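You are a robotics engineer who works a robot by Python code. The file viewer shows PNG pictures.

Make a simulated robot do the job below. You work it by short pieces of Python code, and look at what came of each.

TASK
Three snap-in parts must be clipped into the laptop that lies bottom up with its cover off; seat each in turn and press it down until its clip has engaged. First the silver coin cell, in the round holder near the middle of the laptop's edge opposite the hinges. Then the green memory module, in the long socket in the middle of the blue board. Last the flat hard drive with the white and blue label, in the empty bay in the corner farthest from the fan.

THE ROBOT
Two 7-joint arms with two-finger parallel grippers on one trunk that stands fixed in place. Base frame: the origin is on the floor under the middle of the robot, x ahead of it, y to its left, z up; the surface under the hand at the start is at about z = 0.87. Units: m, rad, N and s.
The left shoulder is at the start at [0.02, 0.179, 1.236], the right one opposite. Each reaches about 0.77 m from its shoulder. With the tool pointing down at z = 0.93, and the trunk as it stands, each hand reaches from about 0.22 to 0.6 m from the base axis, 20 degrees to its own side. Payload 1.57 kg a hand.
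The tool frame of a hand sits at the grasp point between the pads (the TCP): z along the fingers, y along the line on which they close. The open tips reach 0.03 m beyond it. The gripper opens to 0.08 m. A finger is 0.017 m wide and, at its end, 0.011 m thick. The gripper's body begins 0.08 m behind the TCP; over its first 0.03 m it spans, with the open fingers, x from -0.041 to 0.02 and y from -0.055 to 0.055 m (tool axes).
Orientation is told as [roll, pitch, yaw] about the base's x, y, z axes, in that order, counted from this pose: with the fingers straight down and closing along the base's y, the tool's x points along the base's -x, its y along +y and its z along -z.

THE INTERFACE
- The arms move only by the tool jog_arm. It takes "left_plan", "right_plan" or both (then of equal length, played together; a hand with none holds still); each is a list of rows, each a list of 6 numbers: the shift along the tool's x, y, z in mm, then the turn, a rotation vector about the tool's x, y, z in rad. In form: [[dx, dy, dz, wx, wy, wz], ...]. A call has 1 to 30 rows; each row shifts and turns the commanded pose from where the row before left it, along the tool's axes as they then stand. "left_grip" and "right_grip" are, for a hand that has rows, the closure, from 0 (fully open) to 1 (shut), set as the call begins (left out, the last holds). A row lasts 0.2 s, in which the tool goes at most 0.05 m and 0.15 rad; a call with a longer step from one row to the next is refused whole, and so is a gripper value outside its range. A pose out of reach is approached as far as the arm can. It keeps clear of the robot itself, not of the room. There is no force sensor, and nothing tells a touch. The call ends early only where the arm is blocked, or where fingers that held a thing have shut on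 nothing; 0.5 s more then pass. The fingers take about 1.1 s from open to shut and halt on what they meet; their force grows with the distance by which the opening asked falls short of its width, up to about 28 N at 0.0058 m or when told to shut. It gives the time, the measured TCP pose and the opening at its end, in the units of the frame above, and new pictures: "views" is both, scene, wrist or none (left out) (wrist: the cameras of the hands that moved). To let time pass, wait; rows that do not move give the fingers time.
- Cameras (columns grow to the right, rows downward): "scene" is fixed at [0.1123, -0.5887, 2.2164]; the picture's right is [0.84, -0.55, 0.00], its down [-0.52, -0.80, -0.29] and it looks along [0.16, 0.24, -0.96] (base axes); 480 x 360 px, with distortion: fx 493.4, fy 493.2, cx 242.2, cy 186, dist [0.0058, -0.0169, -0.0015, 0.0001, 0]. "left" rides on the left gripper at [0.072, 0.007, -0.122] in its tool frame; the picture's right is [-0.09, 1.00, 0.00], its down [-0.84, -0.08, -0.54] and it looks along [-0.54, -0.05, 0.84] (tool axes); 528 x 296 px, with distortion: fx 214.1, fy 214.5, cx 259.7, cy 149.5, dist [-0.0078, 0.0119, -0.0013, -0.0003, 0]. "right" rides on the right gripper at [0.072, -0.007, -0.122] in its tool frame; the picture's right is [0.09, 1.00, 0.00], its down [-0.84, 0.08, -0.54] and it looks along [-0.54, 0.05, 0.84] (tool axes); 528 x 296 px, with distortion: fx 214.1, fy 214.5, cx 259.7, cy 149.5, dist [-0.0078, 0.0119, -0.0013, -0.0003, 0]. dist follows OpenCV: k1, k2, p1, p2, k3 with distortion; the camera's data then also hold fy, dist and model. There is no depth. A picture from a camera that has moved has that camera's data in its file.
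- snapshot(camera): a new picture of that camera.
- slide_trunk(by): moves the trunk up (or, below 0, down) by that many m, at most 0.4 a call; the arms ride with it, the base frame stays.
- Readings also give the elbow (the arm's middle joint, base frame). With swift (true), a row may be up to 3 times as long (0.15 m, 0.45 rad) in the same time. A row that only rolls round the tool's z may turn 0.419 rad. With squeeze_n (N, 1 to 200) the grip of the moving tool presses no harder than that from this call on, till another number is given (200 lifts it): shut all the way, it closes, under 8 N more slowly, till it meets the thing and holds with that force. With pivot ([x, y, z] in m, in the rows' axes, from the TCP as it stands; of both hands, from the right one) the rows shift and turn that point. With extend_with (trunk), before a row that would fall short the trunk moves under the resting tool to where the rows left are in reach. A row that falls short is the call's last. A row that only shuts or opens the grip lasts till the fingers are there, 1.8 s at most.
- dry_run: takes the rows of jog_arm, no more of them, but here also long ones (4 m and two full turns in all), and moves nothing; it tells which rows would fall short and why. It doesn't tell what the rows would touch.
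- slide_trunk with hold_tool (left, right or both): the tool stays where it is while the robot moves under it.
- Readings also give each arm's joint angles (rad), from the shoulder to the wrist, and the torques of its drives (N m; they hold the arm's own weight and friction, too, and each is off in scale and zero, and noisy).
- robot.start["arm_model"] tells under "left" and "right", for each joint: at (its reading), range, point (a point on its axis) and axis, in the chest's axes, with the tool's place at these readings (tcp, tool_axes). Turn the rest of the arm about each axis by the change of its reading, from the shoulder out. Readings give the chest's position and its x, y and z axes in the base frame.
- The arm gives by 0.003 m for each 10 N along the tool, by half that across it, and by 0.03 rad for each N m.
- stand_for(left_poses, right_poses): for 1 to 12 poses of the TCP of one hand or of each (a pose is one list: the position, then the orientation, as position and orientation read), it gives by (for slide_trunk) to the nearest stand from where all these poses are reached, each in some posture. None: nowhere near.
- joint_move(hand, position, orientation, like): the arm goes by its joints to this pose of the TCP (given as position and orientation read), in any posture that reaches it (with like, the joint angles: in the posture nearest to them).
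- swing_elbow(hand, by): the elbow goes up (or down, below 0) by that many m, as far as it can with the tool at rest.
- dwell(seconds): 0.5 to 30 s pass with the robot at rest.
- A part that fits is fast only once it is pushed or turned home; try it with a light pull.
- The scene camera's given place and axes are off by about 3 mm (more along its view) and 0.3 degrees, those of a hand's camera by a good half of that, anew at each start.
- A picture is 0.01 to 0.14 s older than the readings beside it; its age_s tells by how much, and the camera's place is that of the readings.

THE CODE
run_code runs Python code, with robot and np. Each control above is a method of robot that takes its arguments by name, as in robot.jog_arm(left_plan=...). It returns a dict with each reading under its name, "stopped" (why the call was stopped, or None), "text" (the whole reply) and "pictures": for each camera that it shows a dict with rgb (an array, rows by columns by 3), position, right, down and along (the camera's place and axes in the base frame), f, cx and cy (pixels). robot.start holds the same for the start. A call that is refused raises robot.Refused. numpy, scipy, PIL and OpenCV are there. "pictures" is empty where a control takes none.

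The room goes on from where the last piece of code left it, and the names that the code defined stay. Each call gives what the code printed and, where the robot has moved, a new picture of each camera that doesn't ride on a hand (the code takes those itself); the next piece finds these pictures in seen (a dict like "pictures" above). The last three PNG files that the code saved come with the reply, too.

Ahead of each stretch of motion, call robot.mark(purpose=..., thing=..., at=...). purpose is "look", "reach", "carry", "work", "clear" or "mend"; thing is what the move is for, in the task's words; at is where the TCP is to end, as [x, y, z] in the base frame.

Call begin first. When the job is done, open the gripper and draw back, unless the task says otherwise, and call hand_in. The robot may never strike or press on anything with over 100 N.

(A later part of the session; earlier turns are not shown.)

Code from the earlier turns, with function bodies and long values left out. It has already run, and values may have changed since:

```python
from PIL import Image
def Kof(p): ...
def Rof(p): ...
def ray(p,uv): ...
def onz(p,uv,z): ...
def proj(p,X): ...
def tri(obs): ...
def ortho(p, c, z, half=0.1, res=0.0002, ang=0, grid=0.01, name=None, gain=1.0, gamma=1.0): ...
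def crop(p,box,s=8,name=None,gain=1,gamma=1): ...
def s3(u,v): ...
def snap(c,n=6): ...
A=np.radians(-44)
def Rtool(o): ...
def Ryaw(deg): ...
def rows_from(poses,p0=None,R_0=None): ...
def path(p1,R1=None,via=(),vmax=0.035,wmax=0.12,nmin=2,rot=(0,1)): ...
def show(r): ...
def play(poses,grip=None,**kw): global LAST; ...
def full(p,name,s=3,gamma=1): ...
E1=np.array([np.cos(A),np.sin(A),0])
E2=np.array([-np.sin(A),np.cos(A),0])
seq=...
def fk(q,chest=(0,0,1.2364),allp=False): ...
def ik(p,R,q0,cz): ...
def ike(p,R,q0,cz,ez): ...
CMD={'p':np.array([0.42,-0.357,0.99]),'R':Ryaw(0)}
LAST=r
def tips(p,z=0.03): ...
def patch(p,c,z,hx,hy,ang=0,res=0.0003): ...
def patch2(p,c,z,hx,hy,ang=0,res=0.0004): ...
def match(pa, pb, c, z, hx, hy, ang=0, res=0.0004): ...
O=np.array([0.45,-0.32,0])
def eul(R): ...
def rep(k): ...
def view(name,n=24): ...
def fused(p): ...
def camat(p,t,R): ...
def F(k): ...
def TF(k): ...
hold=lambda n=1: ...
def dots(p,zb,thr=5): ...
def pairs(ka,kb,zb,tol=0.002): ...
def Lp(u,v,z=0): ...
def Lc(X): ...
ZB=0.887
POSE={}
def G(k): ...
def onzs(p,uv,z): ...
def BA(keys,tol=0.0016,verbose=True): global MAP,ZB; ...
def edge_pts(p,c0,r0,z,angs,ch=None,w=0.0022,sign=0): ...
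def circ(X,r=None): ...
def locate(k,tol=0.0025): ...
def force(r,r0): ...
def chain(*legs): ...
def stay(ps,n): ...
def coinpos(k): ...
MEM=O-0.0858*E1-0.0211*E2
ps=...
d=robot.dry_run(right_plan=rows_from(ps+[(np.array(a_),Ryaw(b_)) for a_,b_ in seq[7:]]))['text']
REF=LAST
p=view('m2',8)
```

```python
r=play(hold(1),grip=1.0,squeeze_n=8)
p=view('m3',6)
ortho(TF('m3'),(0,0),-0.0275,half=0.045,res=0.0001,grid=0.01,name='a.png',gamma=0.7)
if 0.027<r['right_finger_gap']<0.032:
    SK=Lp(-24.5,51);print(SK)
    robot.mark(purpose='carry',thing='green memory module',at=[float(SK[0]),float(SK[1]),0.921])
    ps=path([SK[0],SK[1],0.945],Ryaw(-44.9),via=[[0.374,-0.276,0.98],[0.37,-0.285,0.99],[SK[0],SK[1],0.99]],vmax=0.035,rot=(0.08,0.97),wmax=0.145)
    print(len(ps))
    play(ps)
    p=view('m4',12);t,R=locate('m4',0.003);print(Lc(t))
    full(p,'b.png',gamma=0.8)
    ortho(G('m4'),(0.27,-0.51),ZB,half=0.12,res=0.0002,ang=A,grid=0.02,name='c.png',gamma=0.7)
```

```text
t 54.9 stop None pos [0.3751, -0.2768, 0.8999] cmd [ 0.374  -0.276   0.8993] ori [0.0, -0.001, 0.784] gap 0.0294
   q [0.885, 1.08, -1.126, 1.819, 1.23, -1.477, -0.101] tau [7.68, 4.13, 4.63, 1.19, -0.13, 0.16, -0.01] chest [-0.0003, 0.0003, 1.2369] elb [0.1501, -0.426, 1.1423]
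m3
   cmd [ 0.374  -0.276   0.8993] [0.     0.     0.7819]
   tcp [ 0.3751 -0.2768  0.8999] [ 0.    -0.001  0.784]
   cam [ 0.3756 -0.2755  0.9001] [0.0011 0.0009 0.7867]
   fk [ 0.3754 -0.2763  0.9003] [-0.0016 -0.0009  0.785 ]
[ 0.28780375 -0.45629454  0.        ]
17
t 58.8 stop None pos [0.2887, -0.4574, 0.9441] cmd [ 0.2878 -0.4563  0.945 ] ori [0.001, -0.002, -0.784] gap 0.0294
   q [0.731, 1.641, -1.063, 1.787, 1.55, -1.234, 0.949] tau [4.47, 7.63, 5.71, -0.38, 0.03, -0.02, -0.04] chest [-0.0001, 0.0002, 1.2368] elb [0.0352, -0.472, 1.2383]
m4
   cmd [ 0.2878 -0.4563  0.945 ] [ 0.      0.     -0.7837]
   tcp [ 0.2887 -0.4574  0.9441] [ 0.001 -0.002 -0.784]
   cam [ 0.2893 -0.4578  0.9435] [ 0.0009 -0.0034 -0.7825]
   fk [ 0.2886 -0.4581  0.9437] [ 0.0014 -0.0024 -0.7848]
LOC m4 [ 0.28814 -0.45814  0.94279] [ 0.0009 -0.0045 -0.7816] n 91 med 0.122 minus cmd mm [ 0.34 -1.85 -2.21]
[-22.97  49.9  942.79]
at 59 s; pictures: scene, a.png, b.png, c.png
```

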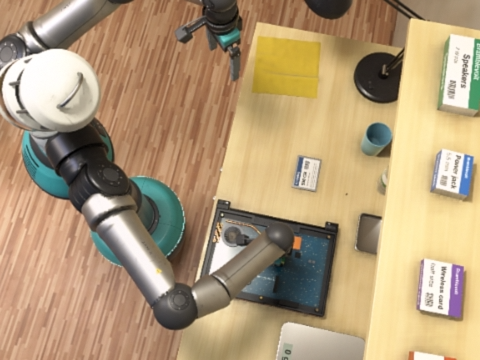

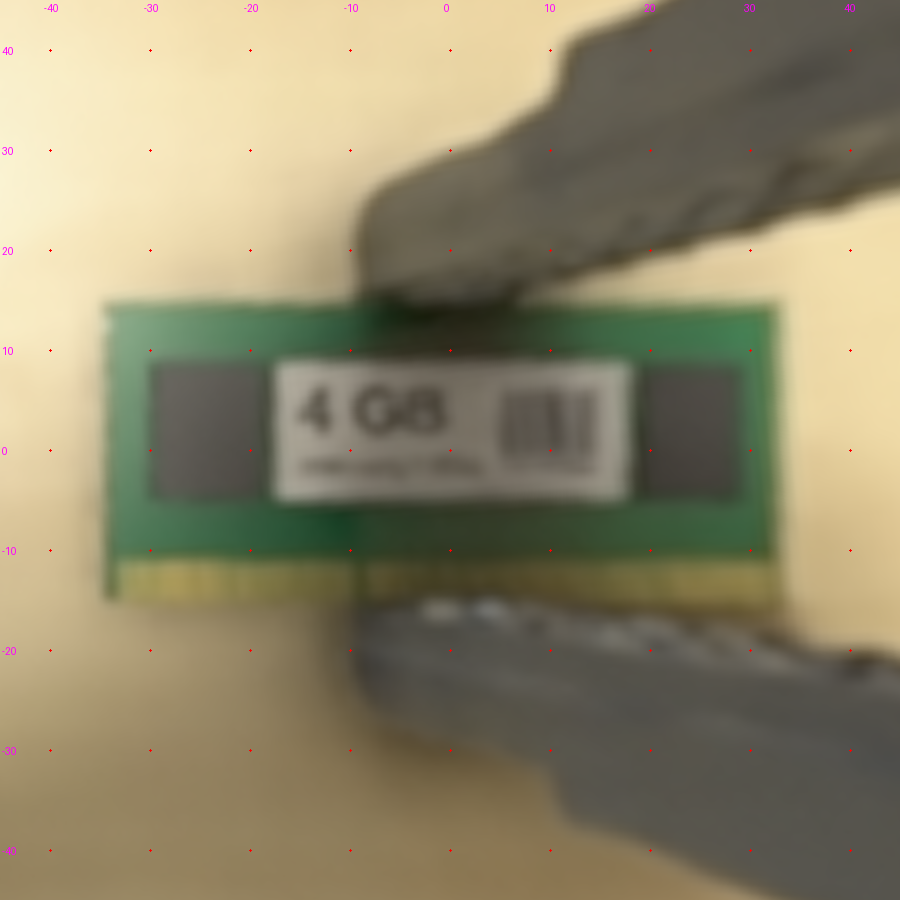

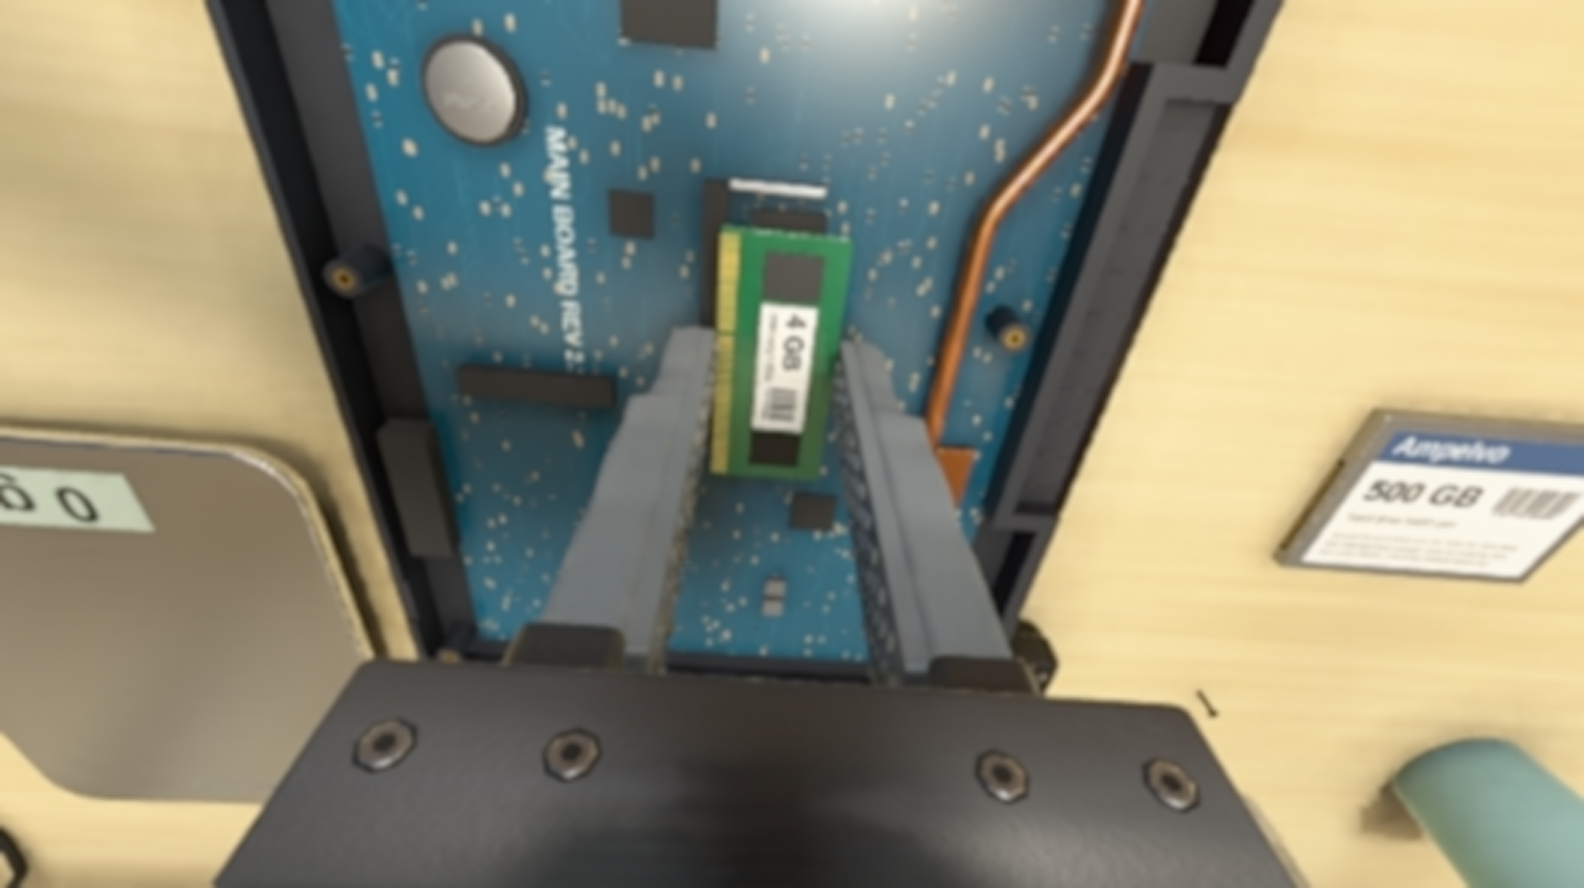

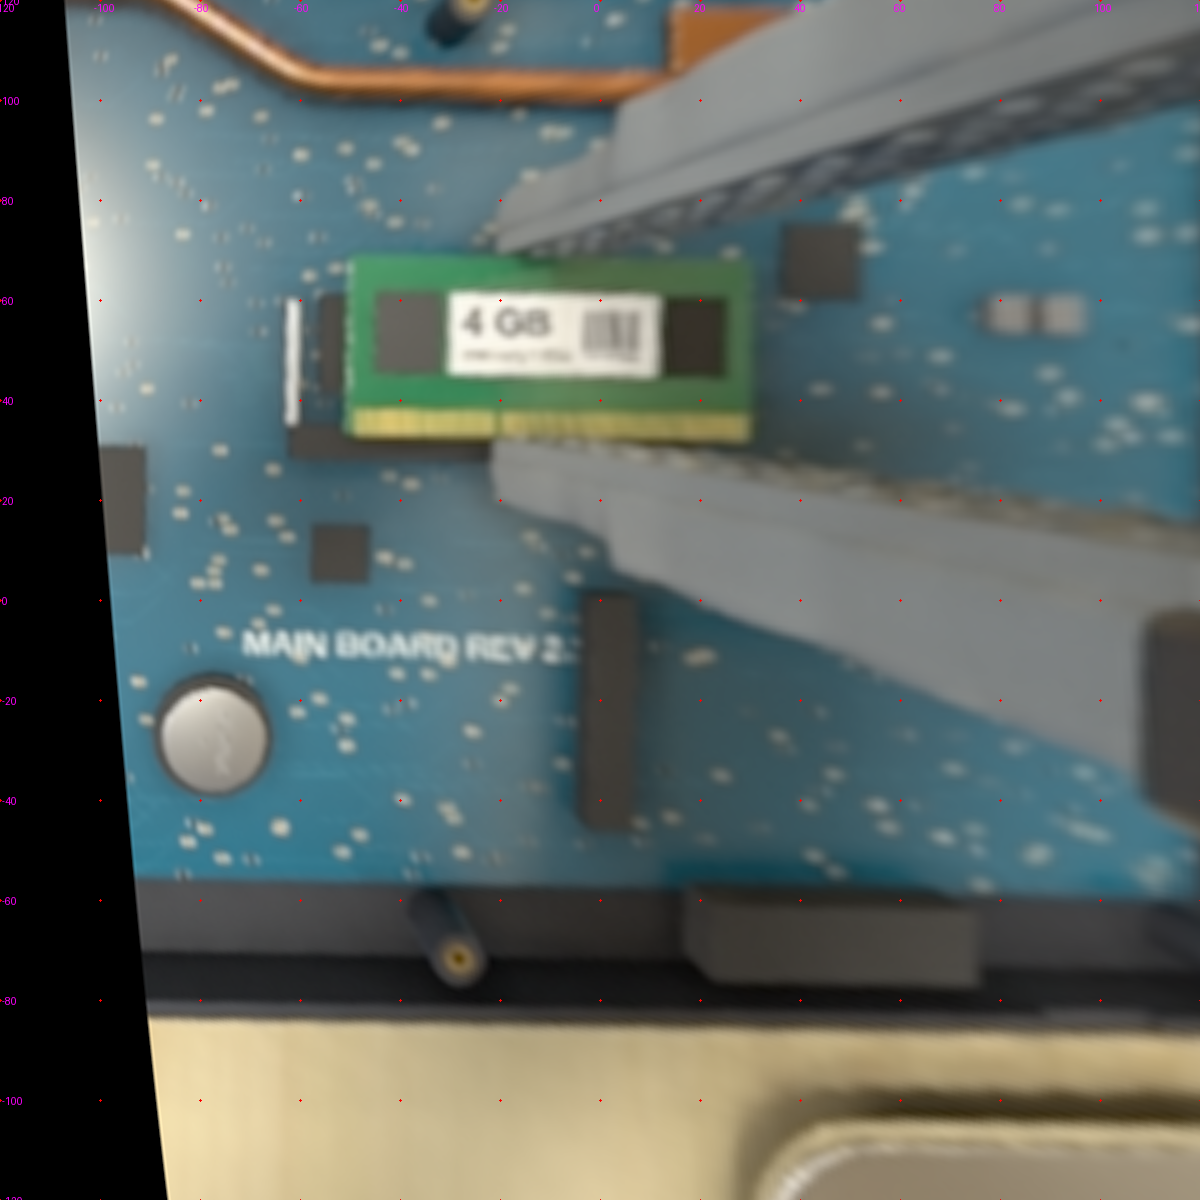

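```python
AL=np.radians(-44.85);U=np.array([np.cos(AL),np.sin(AL),0]);W=np.array([-U[1],U[0],0])
SK=Lp(-24.5,51)
def Sc(X): return np.round([(X-SK)@U*1000,(X-SK)@W*1000,X[2]*1000],2)
ims=[np.array(ortho(G(k),SK,ZB+0.003,half=0.05,res=0.00008,ang=AL,grid=0.005,gamma=0.6))[[*range(0,14),*range(370,960)]] for k in('start','h23','m4')]
Image.fromarray(np.vstack(ims[:2])).save('a.png')
ims.append(np.array(ortho(TF('m4'),(0,0),-0.0275,half=0.05,res=0.00008,grid=0.005,gamma=0.7))[[*range(0,14),*range(370,960)]])
Image.fromarray(np.vstack(ims[2:])).save('b.png')
for k in('start','h23','m4'):print(k,Sc(G(k)['position']))
print(Sc(POSE['m4'][0]))
```

```text
start [ -80.38  -40.26 1262.75]
h23 [ -96.8  -127.28 1072.74]
m4 [ -70.81   -6.8  1064.99]
[  1.54  -1.07 942.79]
at 59 s; pictures: a.png, b.png
```

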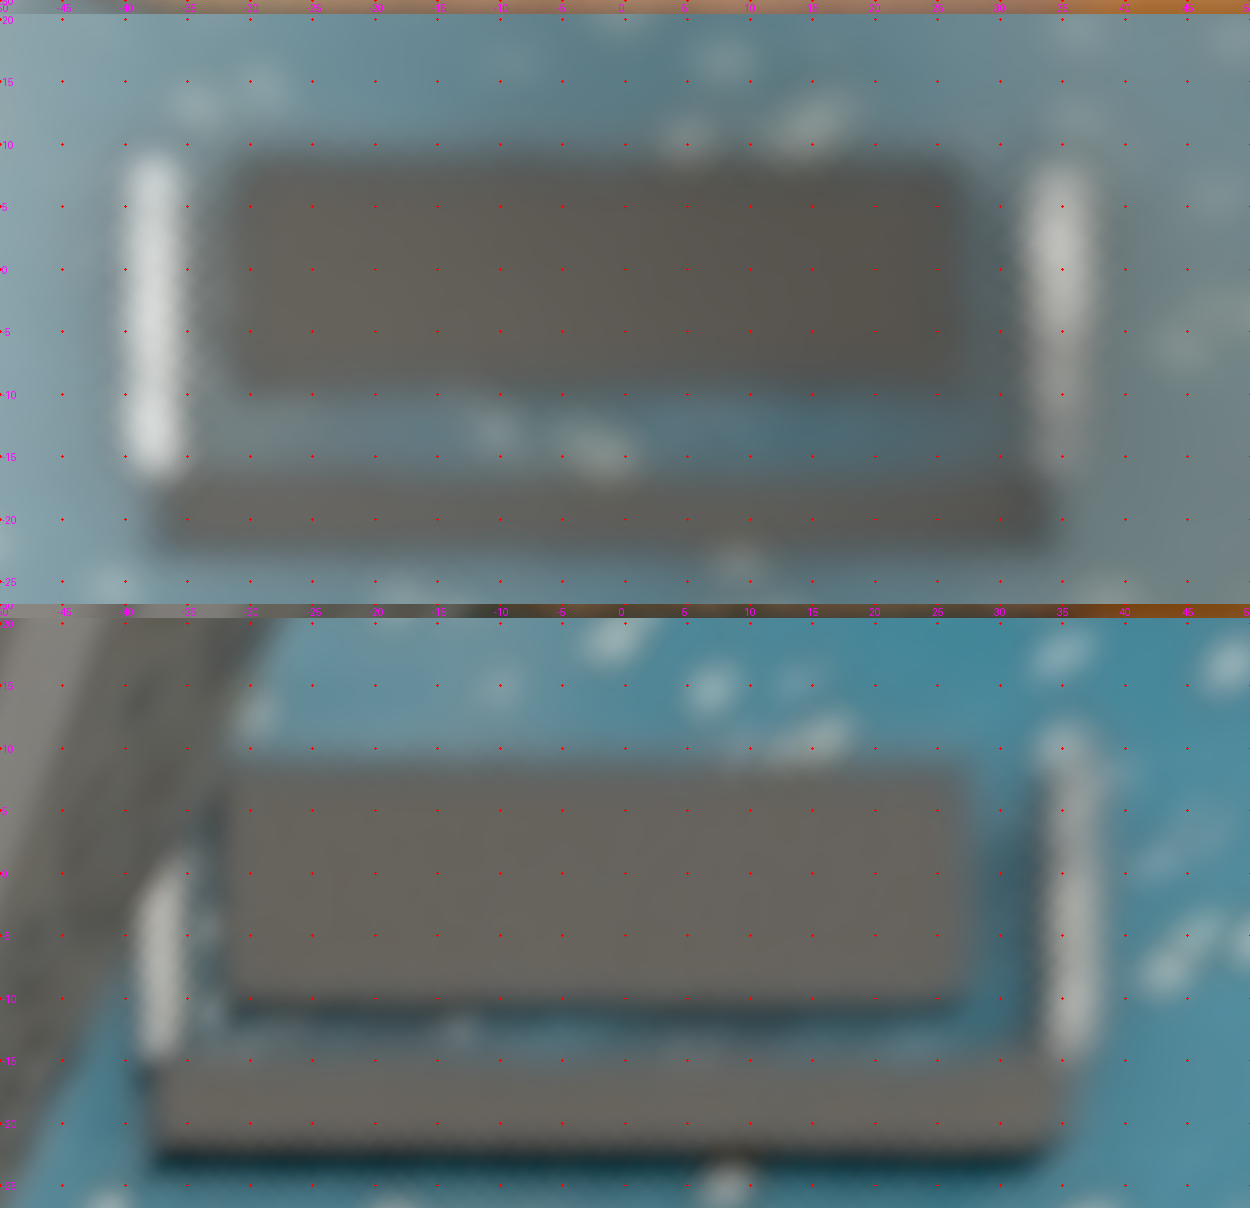

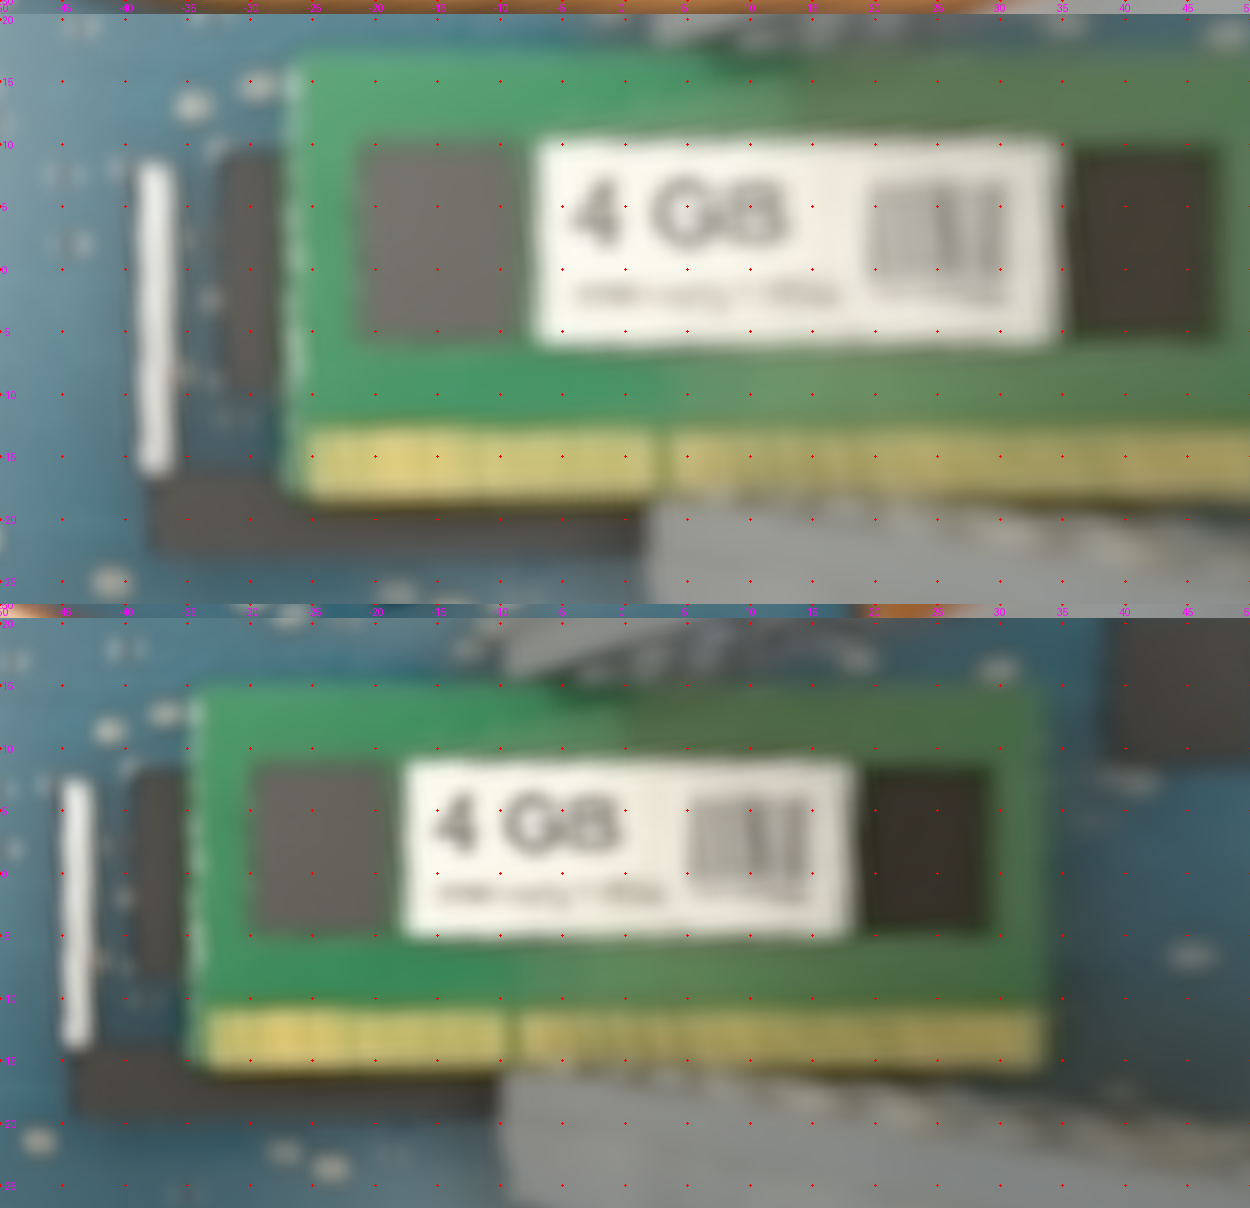

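```python
def Sp(u,v,z): return np.array([SK[0],SK[1],z])+u/1000*U+v/1000*W
MOFF=np.array([0.0005,-0.0002,0.03])
play(path(Sp(-2.6,0.3,0.928),Ryaw(-44.9),vmax=0.009));REF=LAST
p=view('m5',10);t,R=locate('m5',0.003);print('module',Sc(t+R@MOFF))
ortho(G('m5'),SK,ZB+0.005,half=0.05,res=0.0001,ang=AL,grid=0.005,gamma=0.7,name='a.png')
```

```text
t 59.6 stop None pos [0.2865, -0.4557, 0.9267] cmd [ 0.2862 -0.4542  0.928 ] ori [0.004, -0.001, -0.782] gap 0.0294
   q [0.703, 1.628, -1.089, 1.784, 1.532, -1.183, 0.956] tau [4.31, 8.18, 5.34, -0.32, -0.05, 0.14, -0.01] chest [-0.0001, 0.0002, 1.2368] elb [0.0349, -0.4732, 1.239]
m5
   cmd [ 0.2862 -0.4542  0.928 ] [ 0.      0.     -0.7837]
   tcp [ 0.2865 -0.4557  0.9267] [ 0.004 -0.001 -0.782]
   cam [ 0.2859 -0.456   0.926 ] [ 0.0028 -0.0021 -0.7801]
   fk [ 0.2856 -0.4556  0.9263] [ 0.0022 -0.0006 -0.781 ]
LOC m5 [ 0.28527 -0.45637  0.92621] [ 0.0015 -0.0039 -0.7807] n 76 med 0.146 minus cmd mm [-0.9  -2.12 -1.79]
module [ -2.12  -1.99 896.21]
at 60 s; pictures: scene, a.png
```

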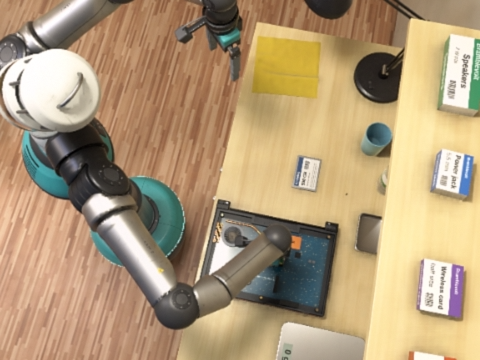

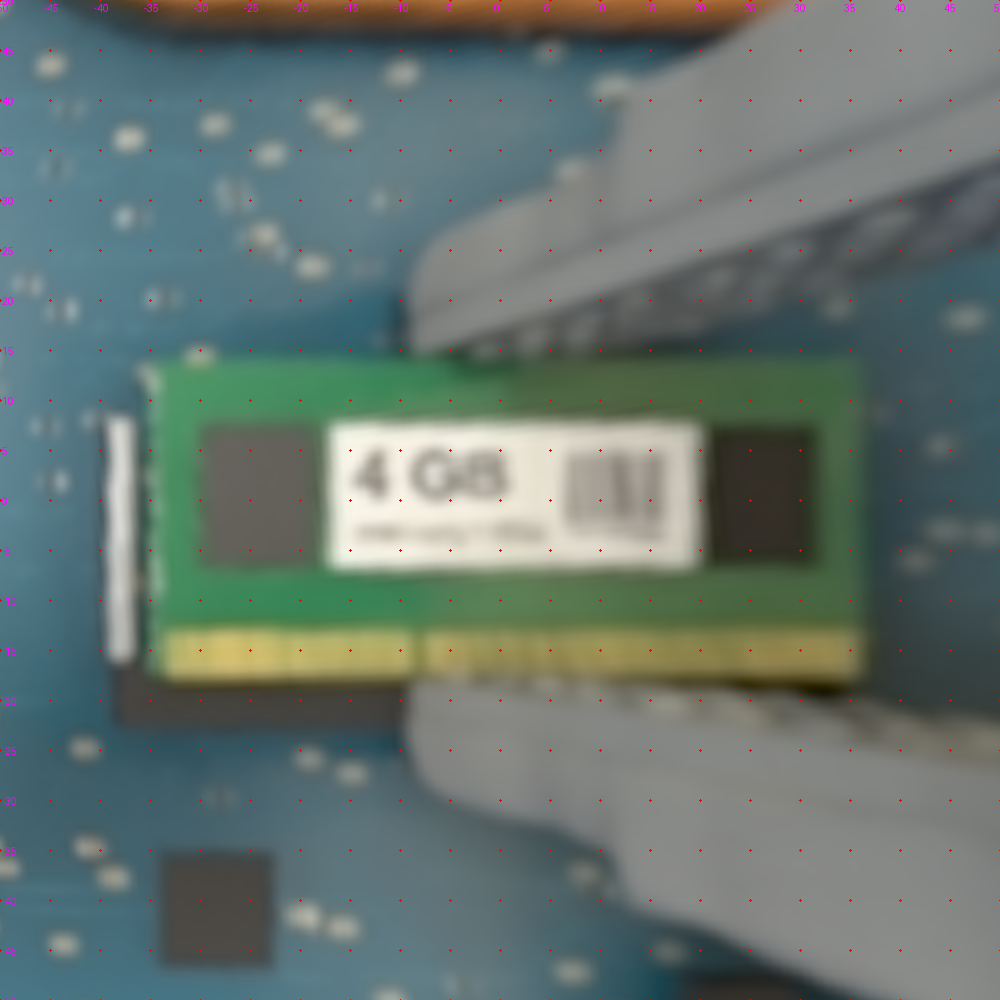

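```python
play([(Sp(-2.6,1.7,0.9268),Ryaw(-45)),(Sp(-2.6,1.8,0.9243),Ryaw(-45)),(Sp(-2.6,1.8,0.9222),Ryaw(-45))]);print(force(LAST,REF))
p=view('m6',10);t,R=locate('m6',0.003);print('module',Sc(t+R@MOFF))
ortho(G('m6'),SK,ZB+0.005,half=0.05,res=0.0001,ang=AL,grid=0.005,gamma=0.7,name='a.png')
```

```text
t 60.4 stop None pos [0.2881, -0.4549, 0.9231] cmd [ 0.2872 -0.4532  0.9222] ori [0.002, -0.001, -0.782] gap 0.0294
   q [0.7, 1.616, -1.089, 1.777, 1.524, -1.18, 0.962] tau [3.23, 7.21, 4.25, 0.53, -0.08, 0.26, 0.04] chest [-0.0003, 0.0004, 1.2369] elb [0.0359, -0.4686, 1.2345]
[ 0.7 -1.4  3. ]
m6
   cmd [ 0.2872 -0.4532  0.9222] [ 0.      0.     -0.7854]
   tcp [ 0.2881 -0.4549  0.9231] [ 0.002 -0.001 -0.782]
   cam [ 0.2874 -0.4561  0.9221] [ 0.0018 -0.0032 -0.7813]
   fk [ 0.2878 -0.4546  0.923 ] [ 0.0031 -0.0018 -0.7827]
LOC m6 [ 0.28702 -0.45559  0.92282] [ 0.0021 -0.0048 -0.7813] n 77 med 0.123 minus cmd mm [-0.21 -2.4   0.62]
module [ -1.41  -0.19 892.82]
at 60 s; pictures: scene, a.png
```

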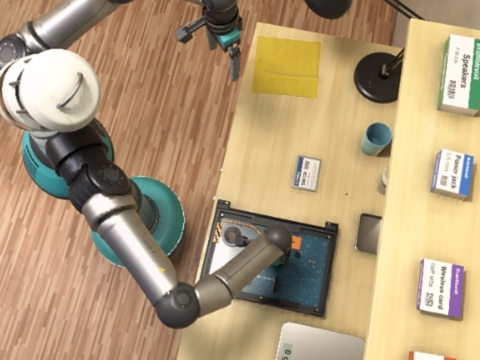

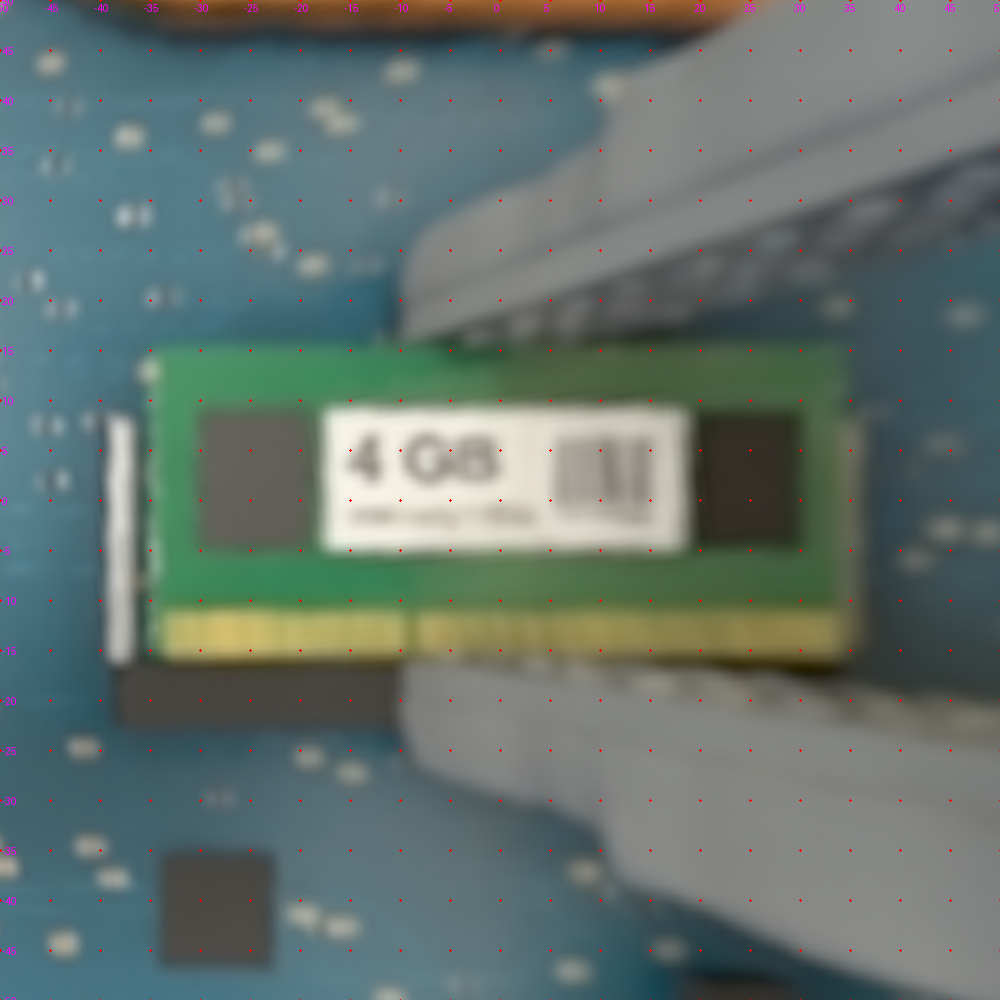

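```python
q=(Sp(-2.9,1.6,0.9236),Ryaw(-45))
play([q,q,q,(Sp(-3.1,1.8,0.927),Ryaw(-45)),(Sp(-3.3,2.2,0.930),Ryaw(-45))],grip=0.55)
p=view('m7',16);t,R=locate('m7',0.003);print('hand',Sc(t))
ortho(G('m7'),SK,ZB+0.005,half=0.05,res=0.0001,ang=AL,grid=0.005,gamma=0.7,name='a.png')
```

```text
t 61.7 stop None pos [0.2863, -0.455, 0.9291] cmd [ 0.287  -0.4524  0.93  ] ori [0.001, -0.002, -0.783] gap 0.0353
   q [0.705, 1.63, -1.08, 1.792, 1.531, -1.194, 0.965] tau [4.9, 8.69, 5.41, -0.05, 0.05, 0.01, 0.0] chest [-0.0001, 0.0002, 1.2369] elb [0.0349, -0.4708, 1.2372]
m7
   cmd [ 0.287  -0.4524  0.93  ] [ 0.      0.     -0.7854]
   tcp [ 0.2863 -0.455   0.9291] [ 0.001 -0.002 -0.783]
   cam [ 0.2856 -0.4548  0.9289] [ 0.     -0.0031 -0.782 ]
   fk [ 0.2863 -0.4542  0.9297] [ 0.0011 -0.0019 -0.7831]
LOC m7 [ 0.28585 -0.45534  0.92923] [-0.001  -0.0066 -0.781 ] n 87 med 0.133 minus cmd mm [-1.16 -2.94 -0.77]
hand [ -2.05  -0.7  929.23]
at 62 s; pictures: scene, a.png
```

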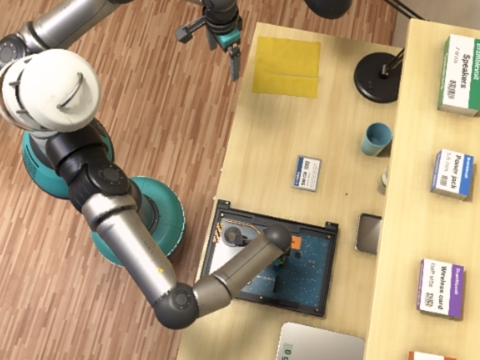

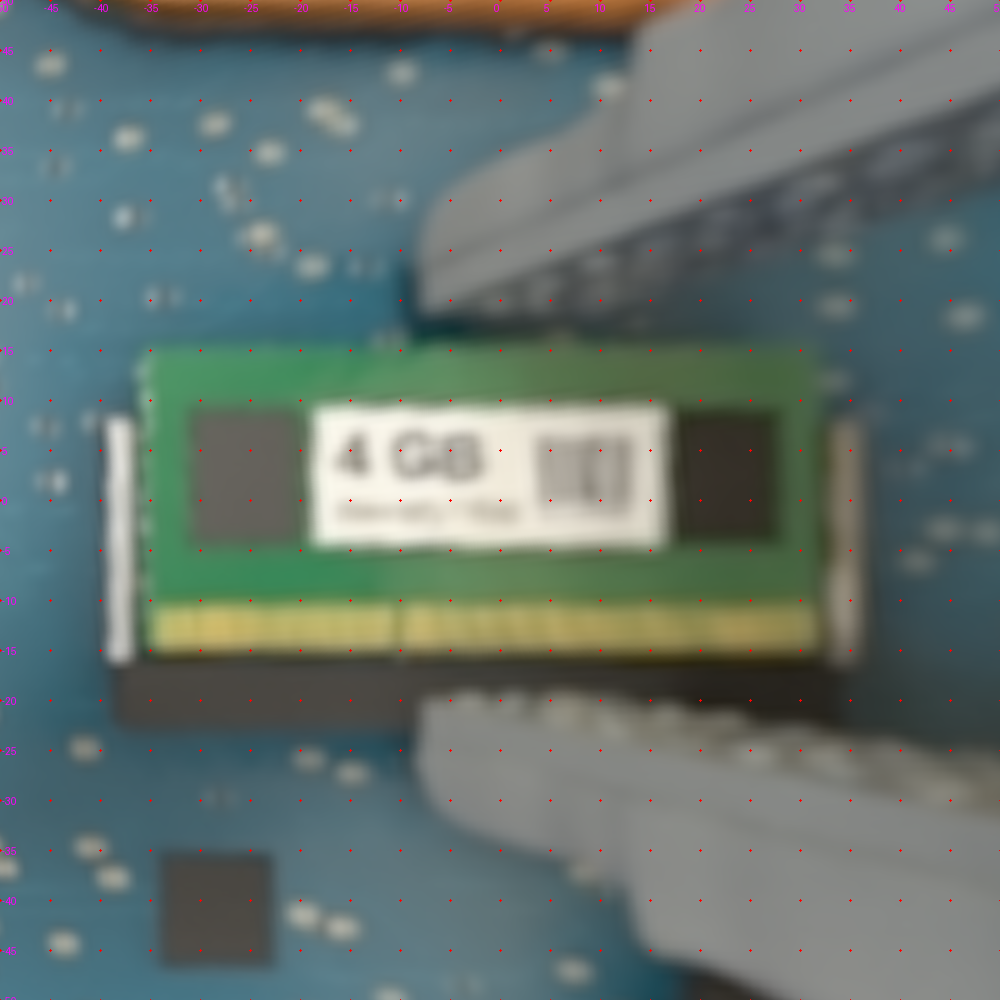

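```python
robot.mark(purpose='work',thing='green memory module',at=[float(x) for x in Sp(-2,-0.7,0.9235)])
play(hold(2)+stay(path(Sp(-3.3,2.2,0.9115),vmax=0.005),3),grip=1.0,squeeze_n=12);print(force(LAST,REF))
p=view('m8',8);t,R=locate('m8',0.003);print('hand',Sc(t))
ortho(G('m8'),SK,ZB+0.005,half=0.05,res=0.0001,ang=AL,grid=0.005,gamma=0.7,name='a.png')
def modshift(ka,kb):
    for n,(u,v,hx,hy,z) in dict(left=(-24,0,9,12,0.8935),right=(20,0,9,12,0.8935),board=(-50,5,7,28,ZB)).items():
        q,d=match(G(ka),G(kb),Sp(u,v,0),z,hx/1000,hy/1000,AL,res=0.0003)[2:];print(n,round(q,3),np.round([d@U[:2],d@W[:2]],2))
modshift('m7','m8')
```

```text
t 65.5 stop None pos [0.2885, -0.4511, 0.9239] cmd [ 0.287  -0.4524  0.9115] ori [0.001, -0.002, -0.783] gap 0.0
   q [0.696, 1.609, -1.084, 1.775, 1.518, -1.185, 0.969] tau [0.03, 2.81, 0.13, -0.56, -0.45, 1.08, 0.07] chest [-0.0019, 0.0035, 1.2365] elb [0.0407, -0.472, 1.2348]
[-4.2  0.5 22.9]
m8
   cmd [ 0.287  -0.4524  0.9115] [ 0.      0.     -0.7854]
   tcp [ 0.2885 -0.4511  0.9239] [ 0.001 -0.002 -0.783]
   cam [ 0.2882 -0.453   0.922 ] [-0.0002 -0.0038 -0.782 ]
   fk [ 0.2886 -0.4537  0.9218] [-0.0003 -0.0011 -0.7846]
LOC m8 [ 0.28726 -0.45326  0.92269] [ 0.0019 -0.007  -0.7818] n 94 med 0.135 minus cmd mm [ 0.24 -0.85 11.19]
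hand [ -2.53   1.77 922.69]
left 0.995 [-0.02 -0.17]
right 0.118 [ 4.06 -0.65]
board 0.835 [ 0.07 -0.08]
at 66 s; pictures: scene, a.png
```

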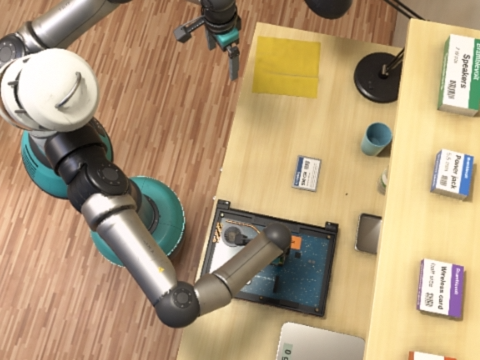

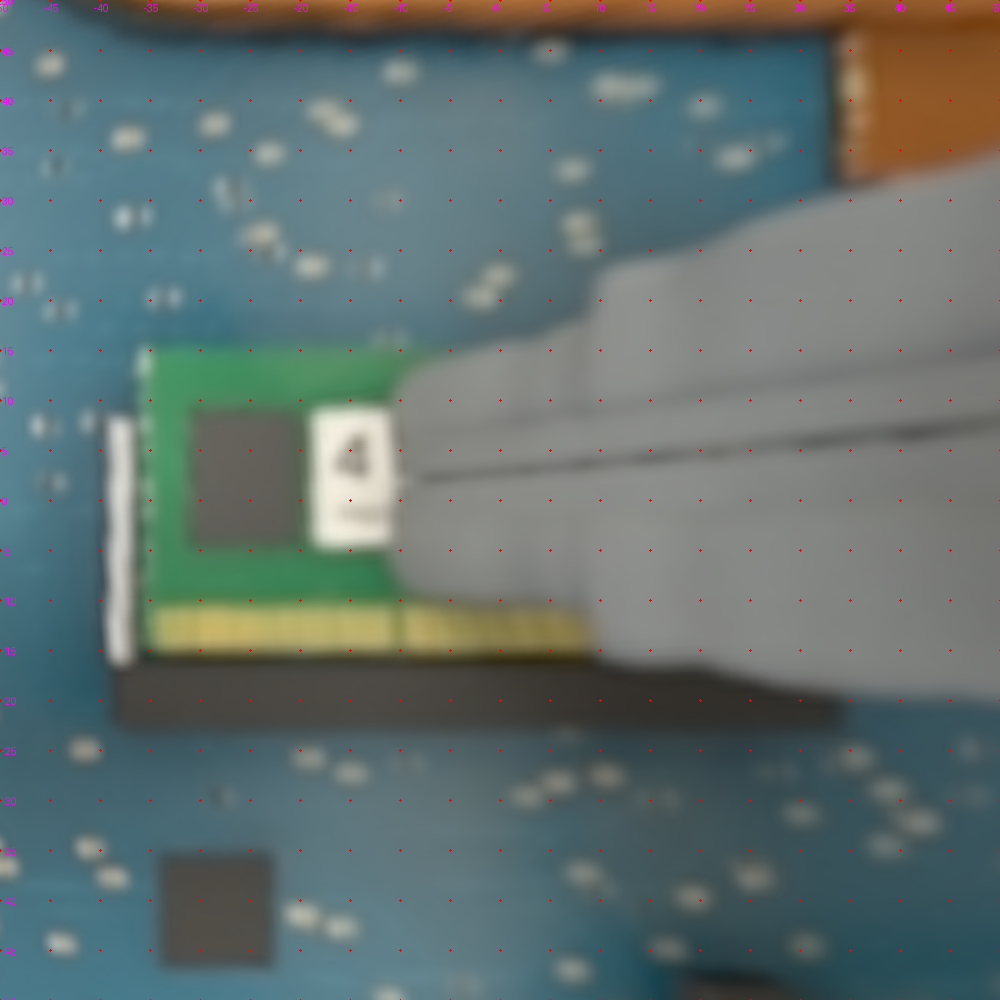

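```python
Rm=CMD['R']
play([(Sp(-3.3,2.0,z),Rm) for z in(0.9085,0.908,0.908,0.914,0.922,0.928)])
play(hold(1),grip=0.55);print(force(LAST,REF))
p=view('m9',16);t,R=locate('m9',0.003);print('hand',Sc(t))
ortho(G('m9'),SK,ZB+0.005,half=0.05,res=0.0001,ang=AL,grid=0.005,gamma=0.7,name='a.png')
modshift('m7','m9')
```

```text
t 67.1 stop None pos [0.2882, -0.4537, 0.9267] cmd [ 0.2869 -0.4525  0.928 ] ori [0.0, 0.003, -0.783] gap 0.0
   q [0.696, 1.623, -1.077, 1.787, 1.529, -1.194, 0.967] tau [4.41, 9.12, 5.38, 0.3, 0.04, 0.1, -0.02] chest [0.0011, -0.0005, 1.2366] elb [0.0346, -0.4699, 1.2375]
t 68.1 stop None pos [0.2882, -0.4538, 0.9268] cmd [ 0.2869 -0.4525  0.928 ] ori [0.0, 0.003, -0.783] gap 0.0359
   q [0.698, 1.623, -1.075, 1.787, 1.529, -1.194, 0.967] tau [4.5, 8.26, 5.32, 0.19, -0.02, 0.04, 0.04] chest [0.0011, -0.0005, 1.2367] elb [0.0346, -0.4699, 1.2375]
[ 0.8 -0.9 -1.4]
m9
   cmd [ 0.2869 -0.4525  0.928 ] [ 0.      0.     -0.7854]
   tcp [ 0.2882 -0.4538  0.9268] [-0.     0.003 -0.783]
   cam [ 0.2871 -0.4535  0.9283] [ 0.0001  0.0005 -0.7828]
   fk [ 0.2872 -0.4535  0.9278] [ 0.001   0.0002 -0.7843]
LOC m9 [ 0.2863  -0.45429  0.92651] [-0.0012 -0.003  -0.7815] n 83 med 0.142 minus cmd mm [-0.57 -1.75 -1.49]
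hand [ -2.48   0.36 926.51]
left 0.994 [-0.04 -0.53]
right 0.993 [ 0.03 -0.45]
board 0.842 [0.13 0.02]
at 68 s; pictures: scene, a.png
```

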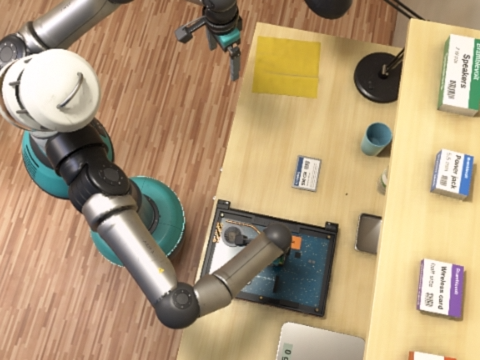

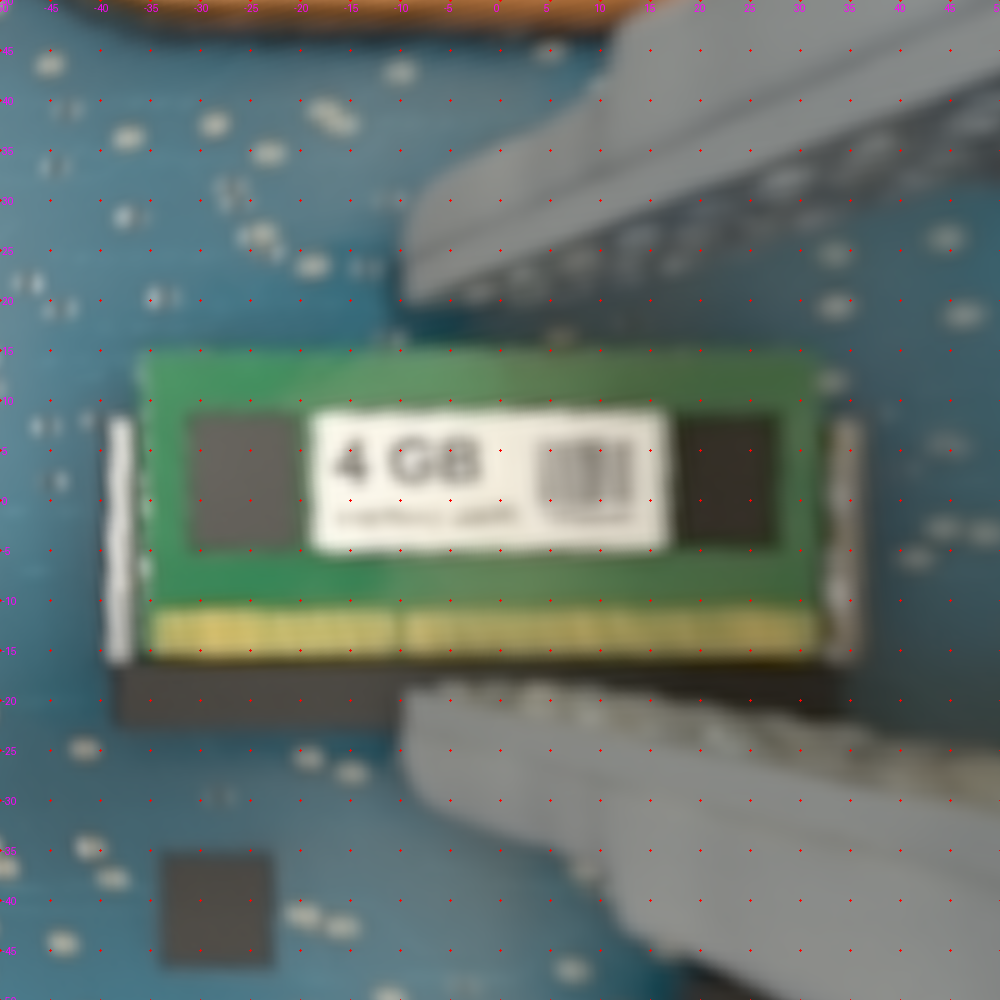

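```python
robot.mark(purpose='work',thing='green memory module',at=[float(x) for x in Sp(-2,-4.1,0.920)])
play(path(Sp(-2.8,-2.6,0.9213),via=[Sp(-2.8,-2.6,0.929),Sp(-2.8,-2.6,0.928)],vmax=0.004),grip=0.45);print(force(LAST,REF))
p=view('m10',6);t,R=locate('m10',0.003);print('hand',Sc(t))
ortho(G('m10'),SK,ZB+0.005,half=0.05,res=0.0001,ang=AL,grid=0.005,gamma=0.7,name='a.png')
```

```text
t 69.4 stop None pos [0.2831, -0.4563, 0.9204] cmd [ 0.284  -0.4562  0.9213] ori [0.0, 0.003, -0.783] gap 0.0443
   q [0.684, 1.625, -1.089, 1.777, 1.529, -1.168, 0.955] tau [4.35, 8.17, 5.43, -0.21, 0.01, -0.04, -0.01] chest [0.0011, -0.0005, 1.2367] elb [0.0346, -0.4676, 1.2374]
[ 0.4 -0.4 -0.6]
m10
   cmd [ 0.284  -0.4562  0.9213] [ 0.      0.     -0.7854]
   tcp [ 0.2831 -0.4563  0.9204] [-0.     0.003 -0.783]
   cam [ 0.2829 -0.4562  0.9203] [-0.0008  0.0014 -0.7821]
   fk [ 0.2835 -0.4569  0.9206] [-0.0007  0.0015 -0.7834]
LOC m10 [ 0.28298 -0.45742  0.92014] [-0.0035 -0.0021 -0.7819] n 74 med 0.142 minus cmd mm [-1.   -1.25 -1.16]
hand [ -2.63  -4.19 920.14]
at 69 s; pictures: scene, a.png
```

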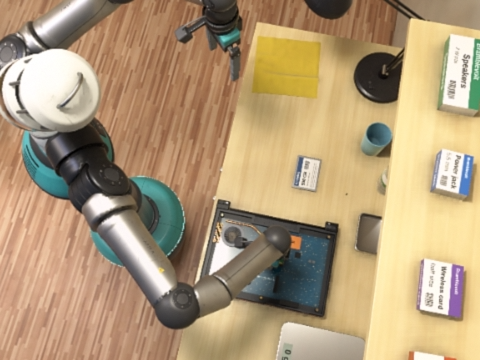

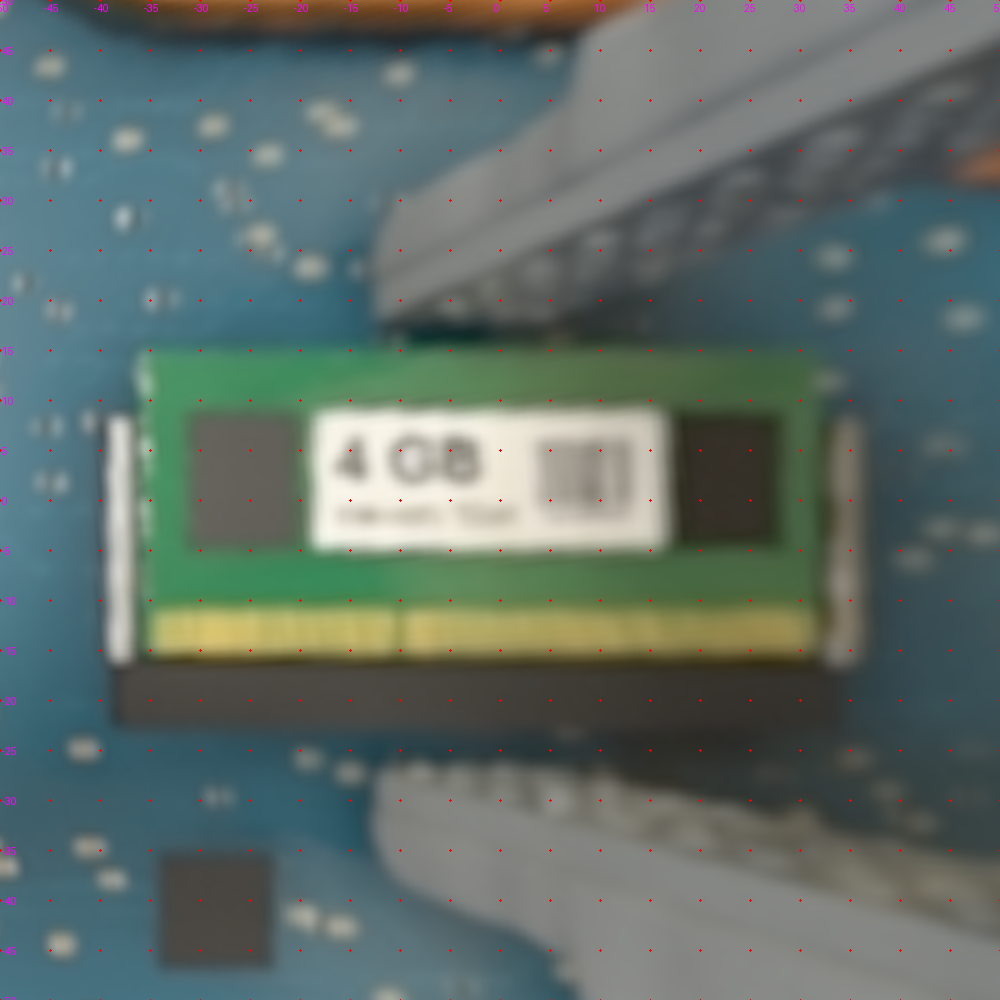

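```python
play(hold(1),grip=0.6,squeeze_n=2);print(force(LAST,REF))
p=view('m11',1);
play(path(Sp(-2.8,-2.6,0.933),vmax=0.005))
p=view('m12',8)
locate('m11',0.003);t,R=locate('m12',0.003);print('hand',Sc(t))
ortho(G('m11'),SK,ZB+0.005,half=0.05,res=0.0001,ang=AL,grid=0.005,gamma=0.7,name='a.png')
ortho(G('m12'),SK,ZB+0.005,half=0.05,res=0.0001,ang=AL,grid=0.005,gamma=0.7,name='b.png')
modshift('m9','m11');modshift('m9','m12')
```

```text
t 74.5 stop None pos [0.2849, -0.4568, 0.9216] cmd [ 0.284  -0.4562  0.9213] ori [0.002, 0.003, -0.783] gap 0.0379
   q [0.684, 1.623, -1.089, 1.775, 1.531, -1.168, 0.955] tau [4.05, 9.1, 4.85, 0.35, -0.01, -0.27, 0.04] chest [0.0012, -0.0005, 1.2367] elb [0.0346, -0.4676, 1.2374]
[ 3.  -0.8 -2.8]
m11
   cmd [ 0.284  -0.4562  0.9213] [ 0.      0.     -0.7854]
   tcp [ 0.2849 -0.4568  0.9216] [ 0.002  0.003 -0.783]
   cam [ 0.2858 -0.4578  0.9201] [ 0.0006 -0.0009 -0.7819]
   fk [ 0.2839 -0.4564  0.9202] [ 0.001   0.0035 -0.7847]
t 75.7 stop None pos [0.2851, -0.4572, 0.9323] cmd [ 0.284  -0.4562  0.933 ] ori [0.0, 0.003, -0.783] gap 0.0334
   q [0.696, 1.641, -1.07, 1.791, 1.543, -1.196, 0.955] tau [4.96, 8.45, 5.48, 0.03, 0.05, -0.05, 0.07] chest [0.0011, -0.0005, 1.2367] elb [0.0308, -0.4718, 1.2391]
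m12
   cmd [ 0.284  -0.4562  0.933 ] [ 0.      0.     -0.7854]
   tcp [ 0.2851 -0.4572  0.9323] [-0.     0.003 -0.783]
   cam [ 0.2847 -0.4572  0.9317] [ 0.0008  0.0005 -0.7825]
   fk [ 0.284  -0.4568  0.9324] [ 0.      0.0012 -0.785 ]
LOC m11 [ 0.28359 -0.45787  0.91998] [-0.0001 -0.0028 -0.7816] n 74 med 0.137 minus cmd mm [-0.39 -1.71 -1.32]
LOC m12 [ 0.2836  -0.4573   0.93172] [-0.0006 -0.0012 -0.7822] n 84 med 0.132 minus cmd mm [-0.39 -1.14 -1.28]
hand [ -2.27  -3.68 931.72]
left 0.992 [-0.09  0.04]
right 0.997 [0.   0.04]
board 0.869 [-0.02 -0.01]
left 0.994 [-0.47 -0.71]
right 0.997 [-0.51 -0.84]
board 0.889 [-0.03  0.11]
at 76 s; pictures: scene, a.png, b.png
```

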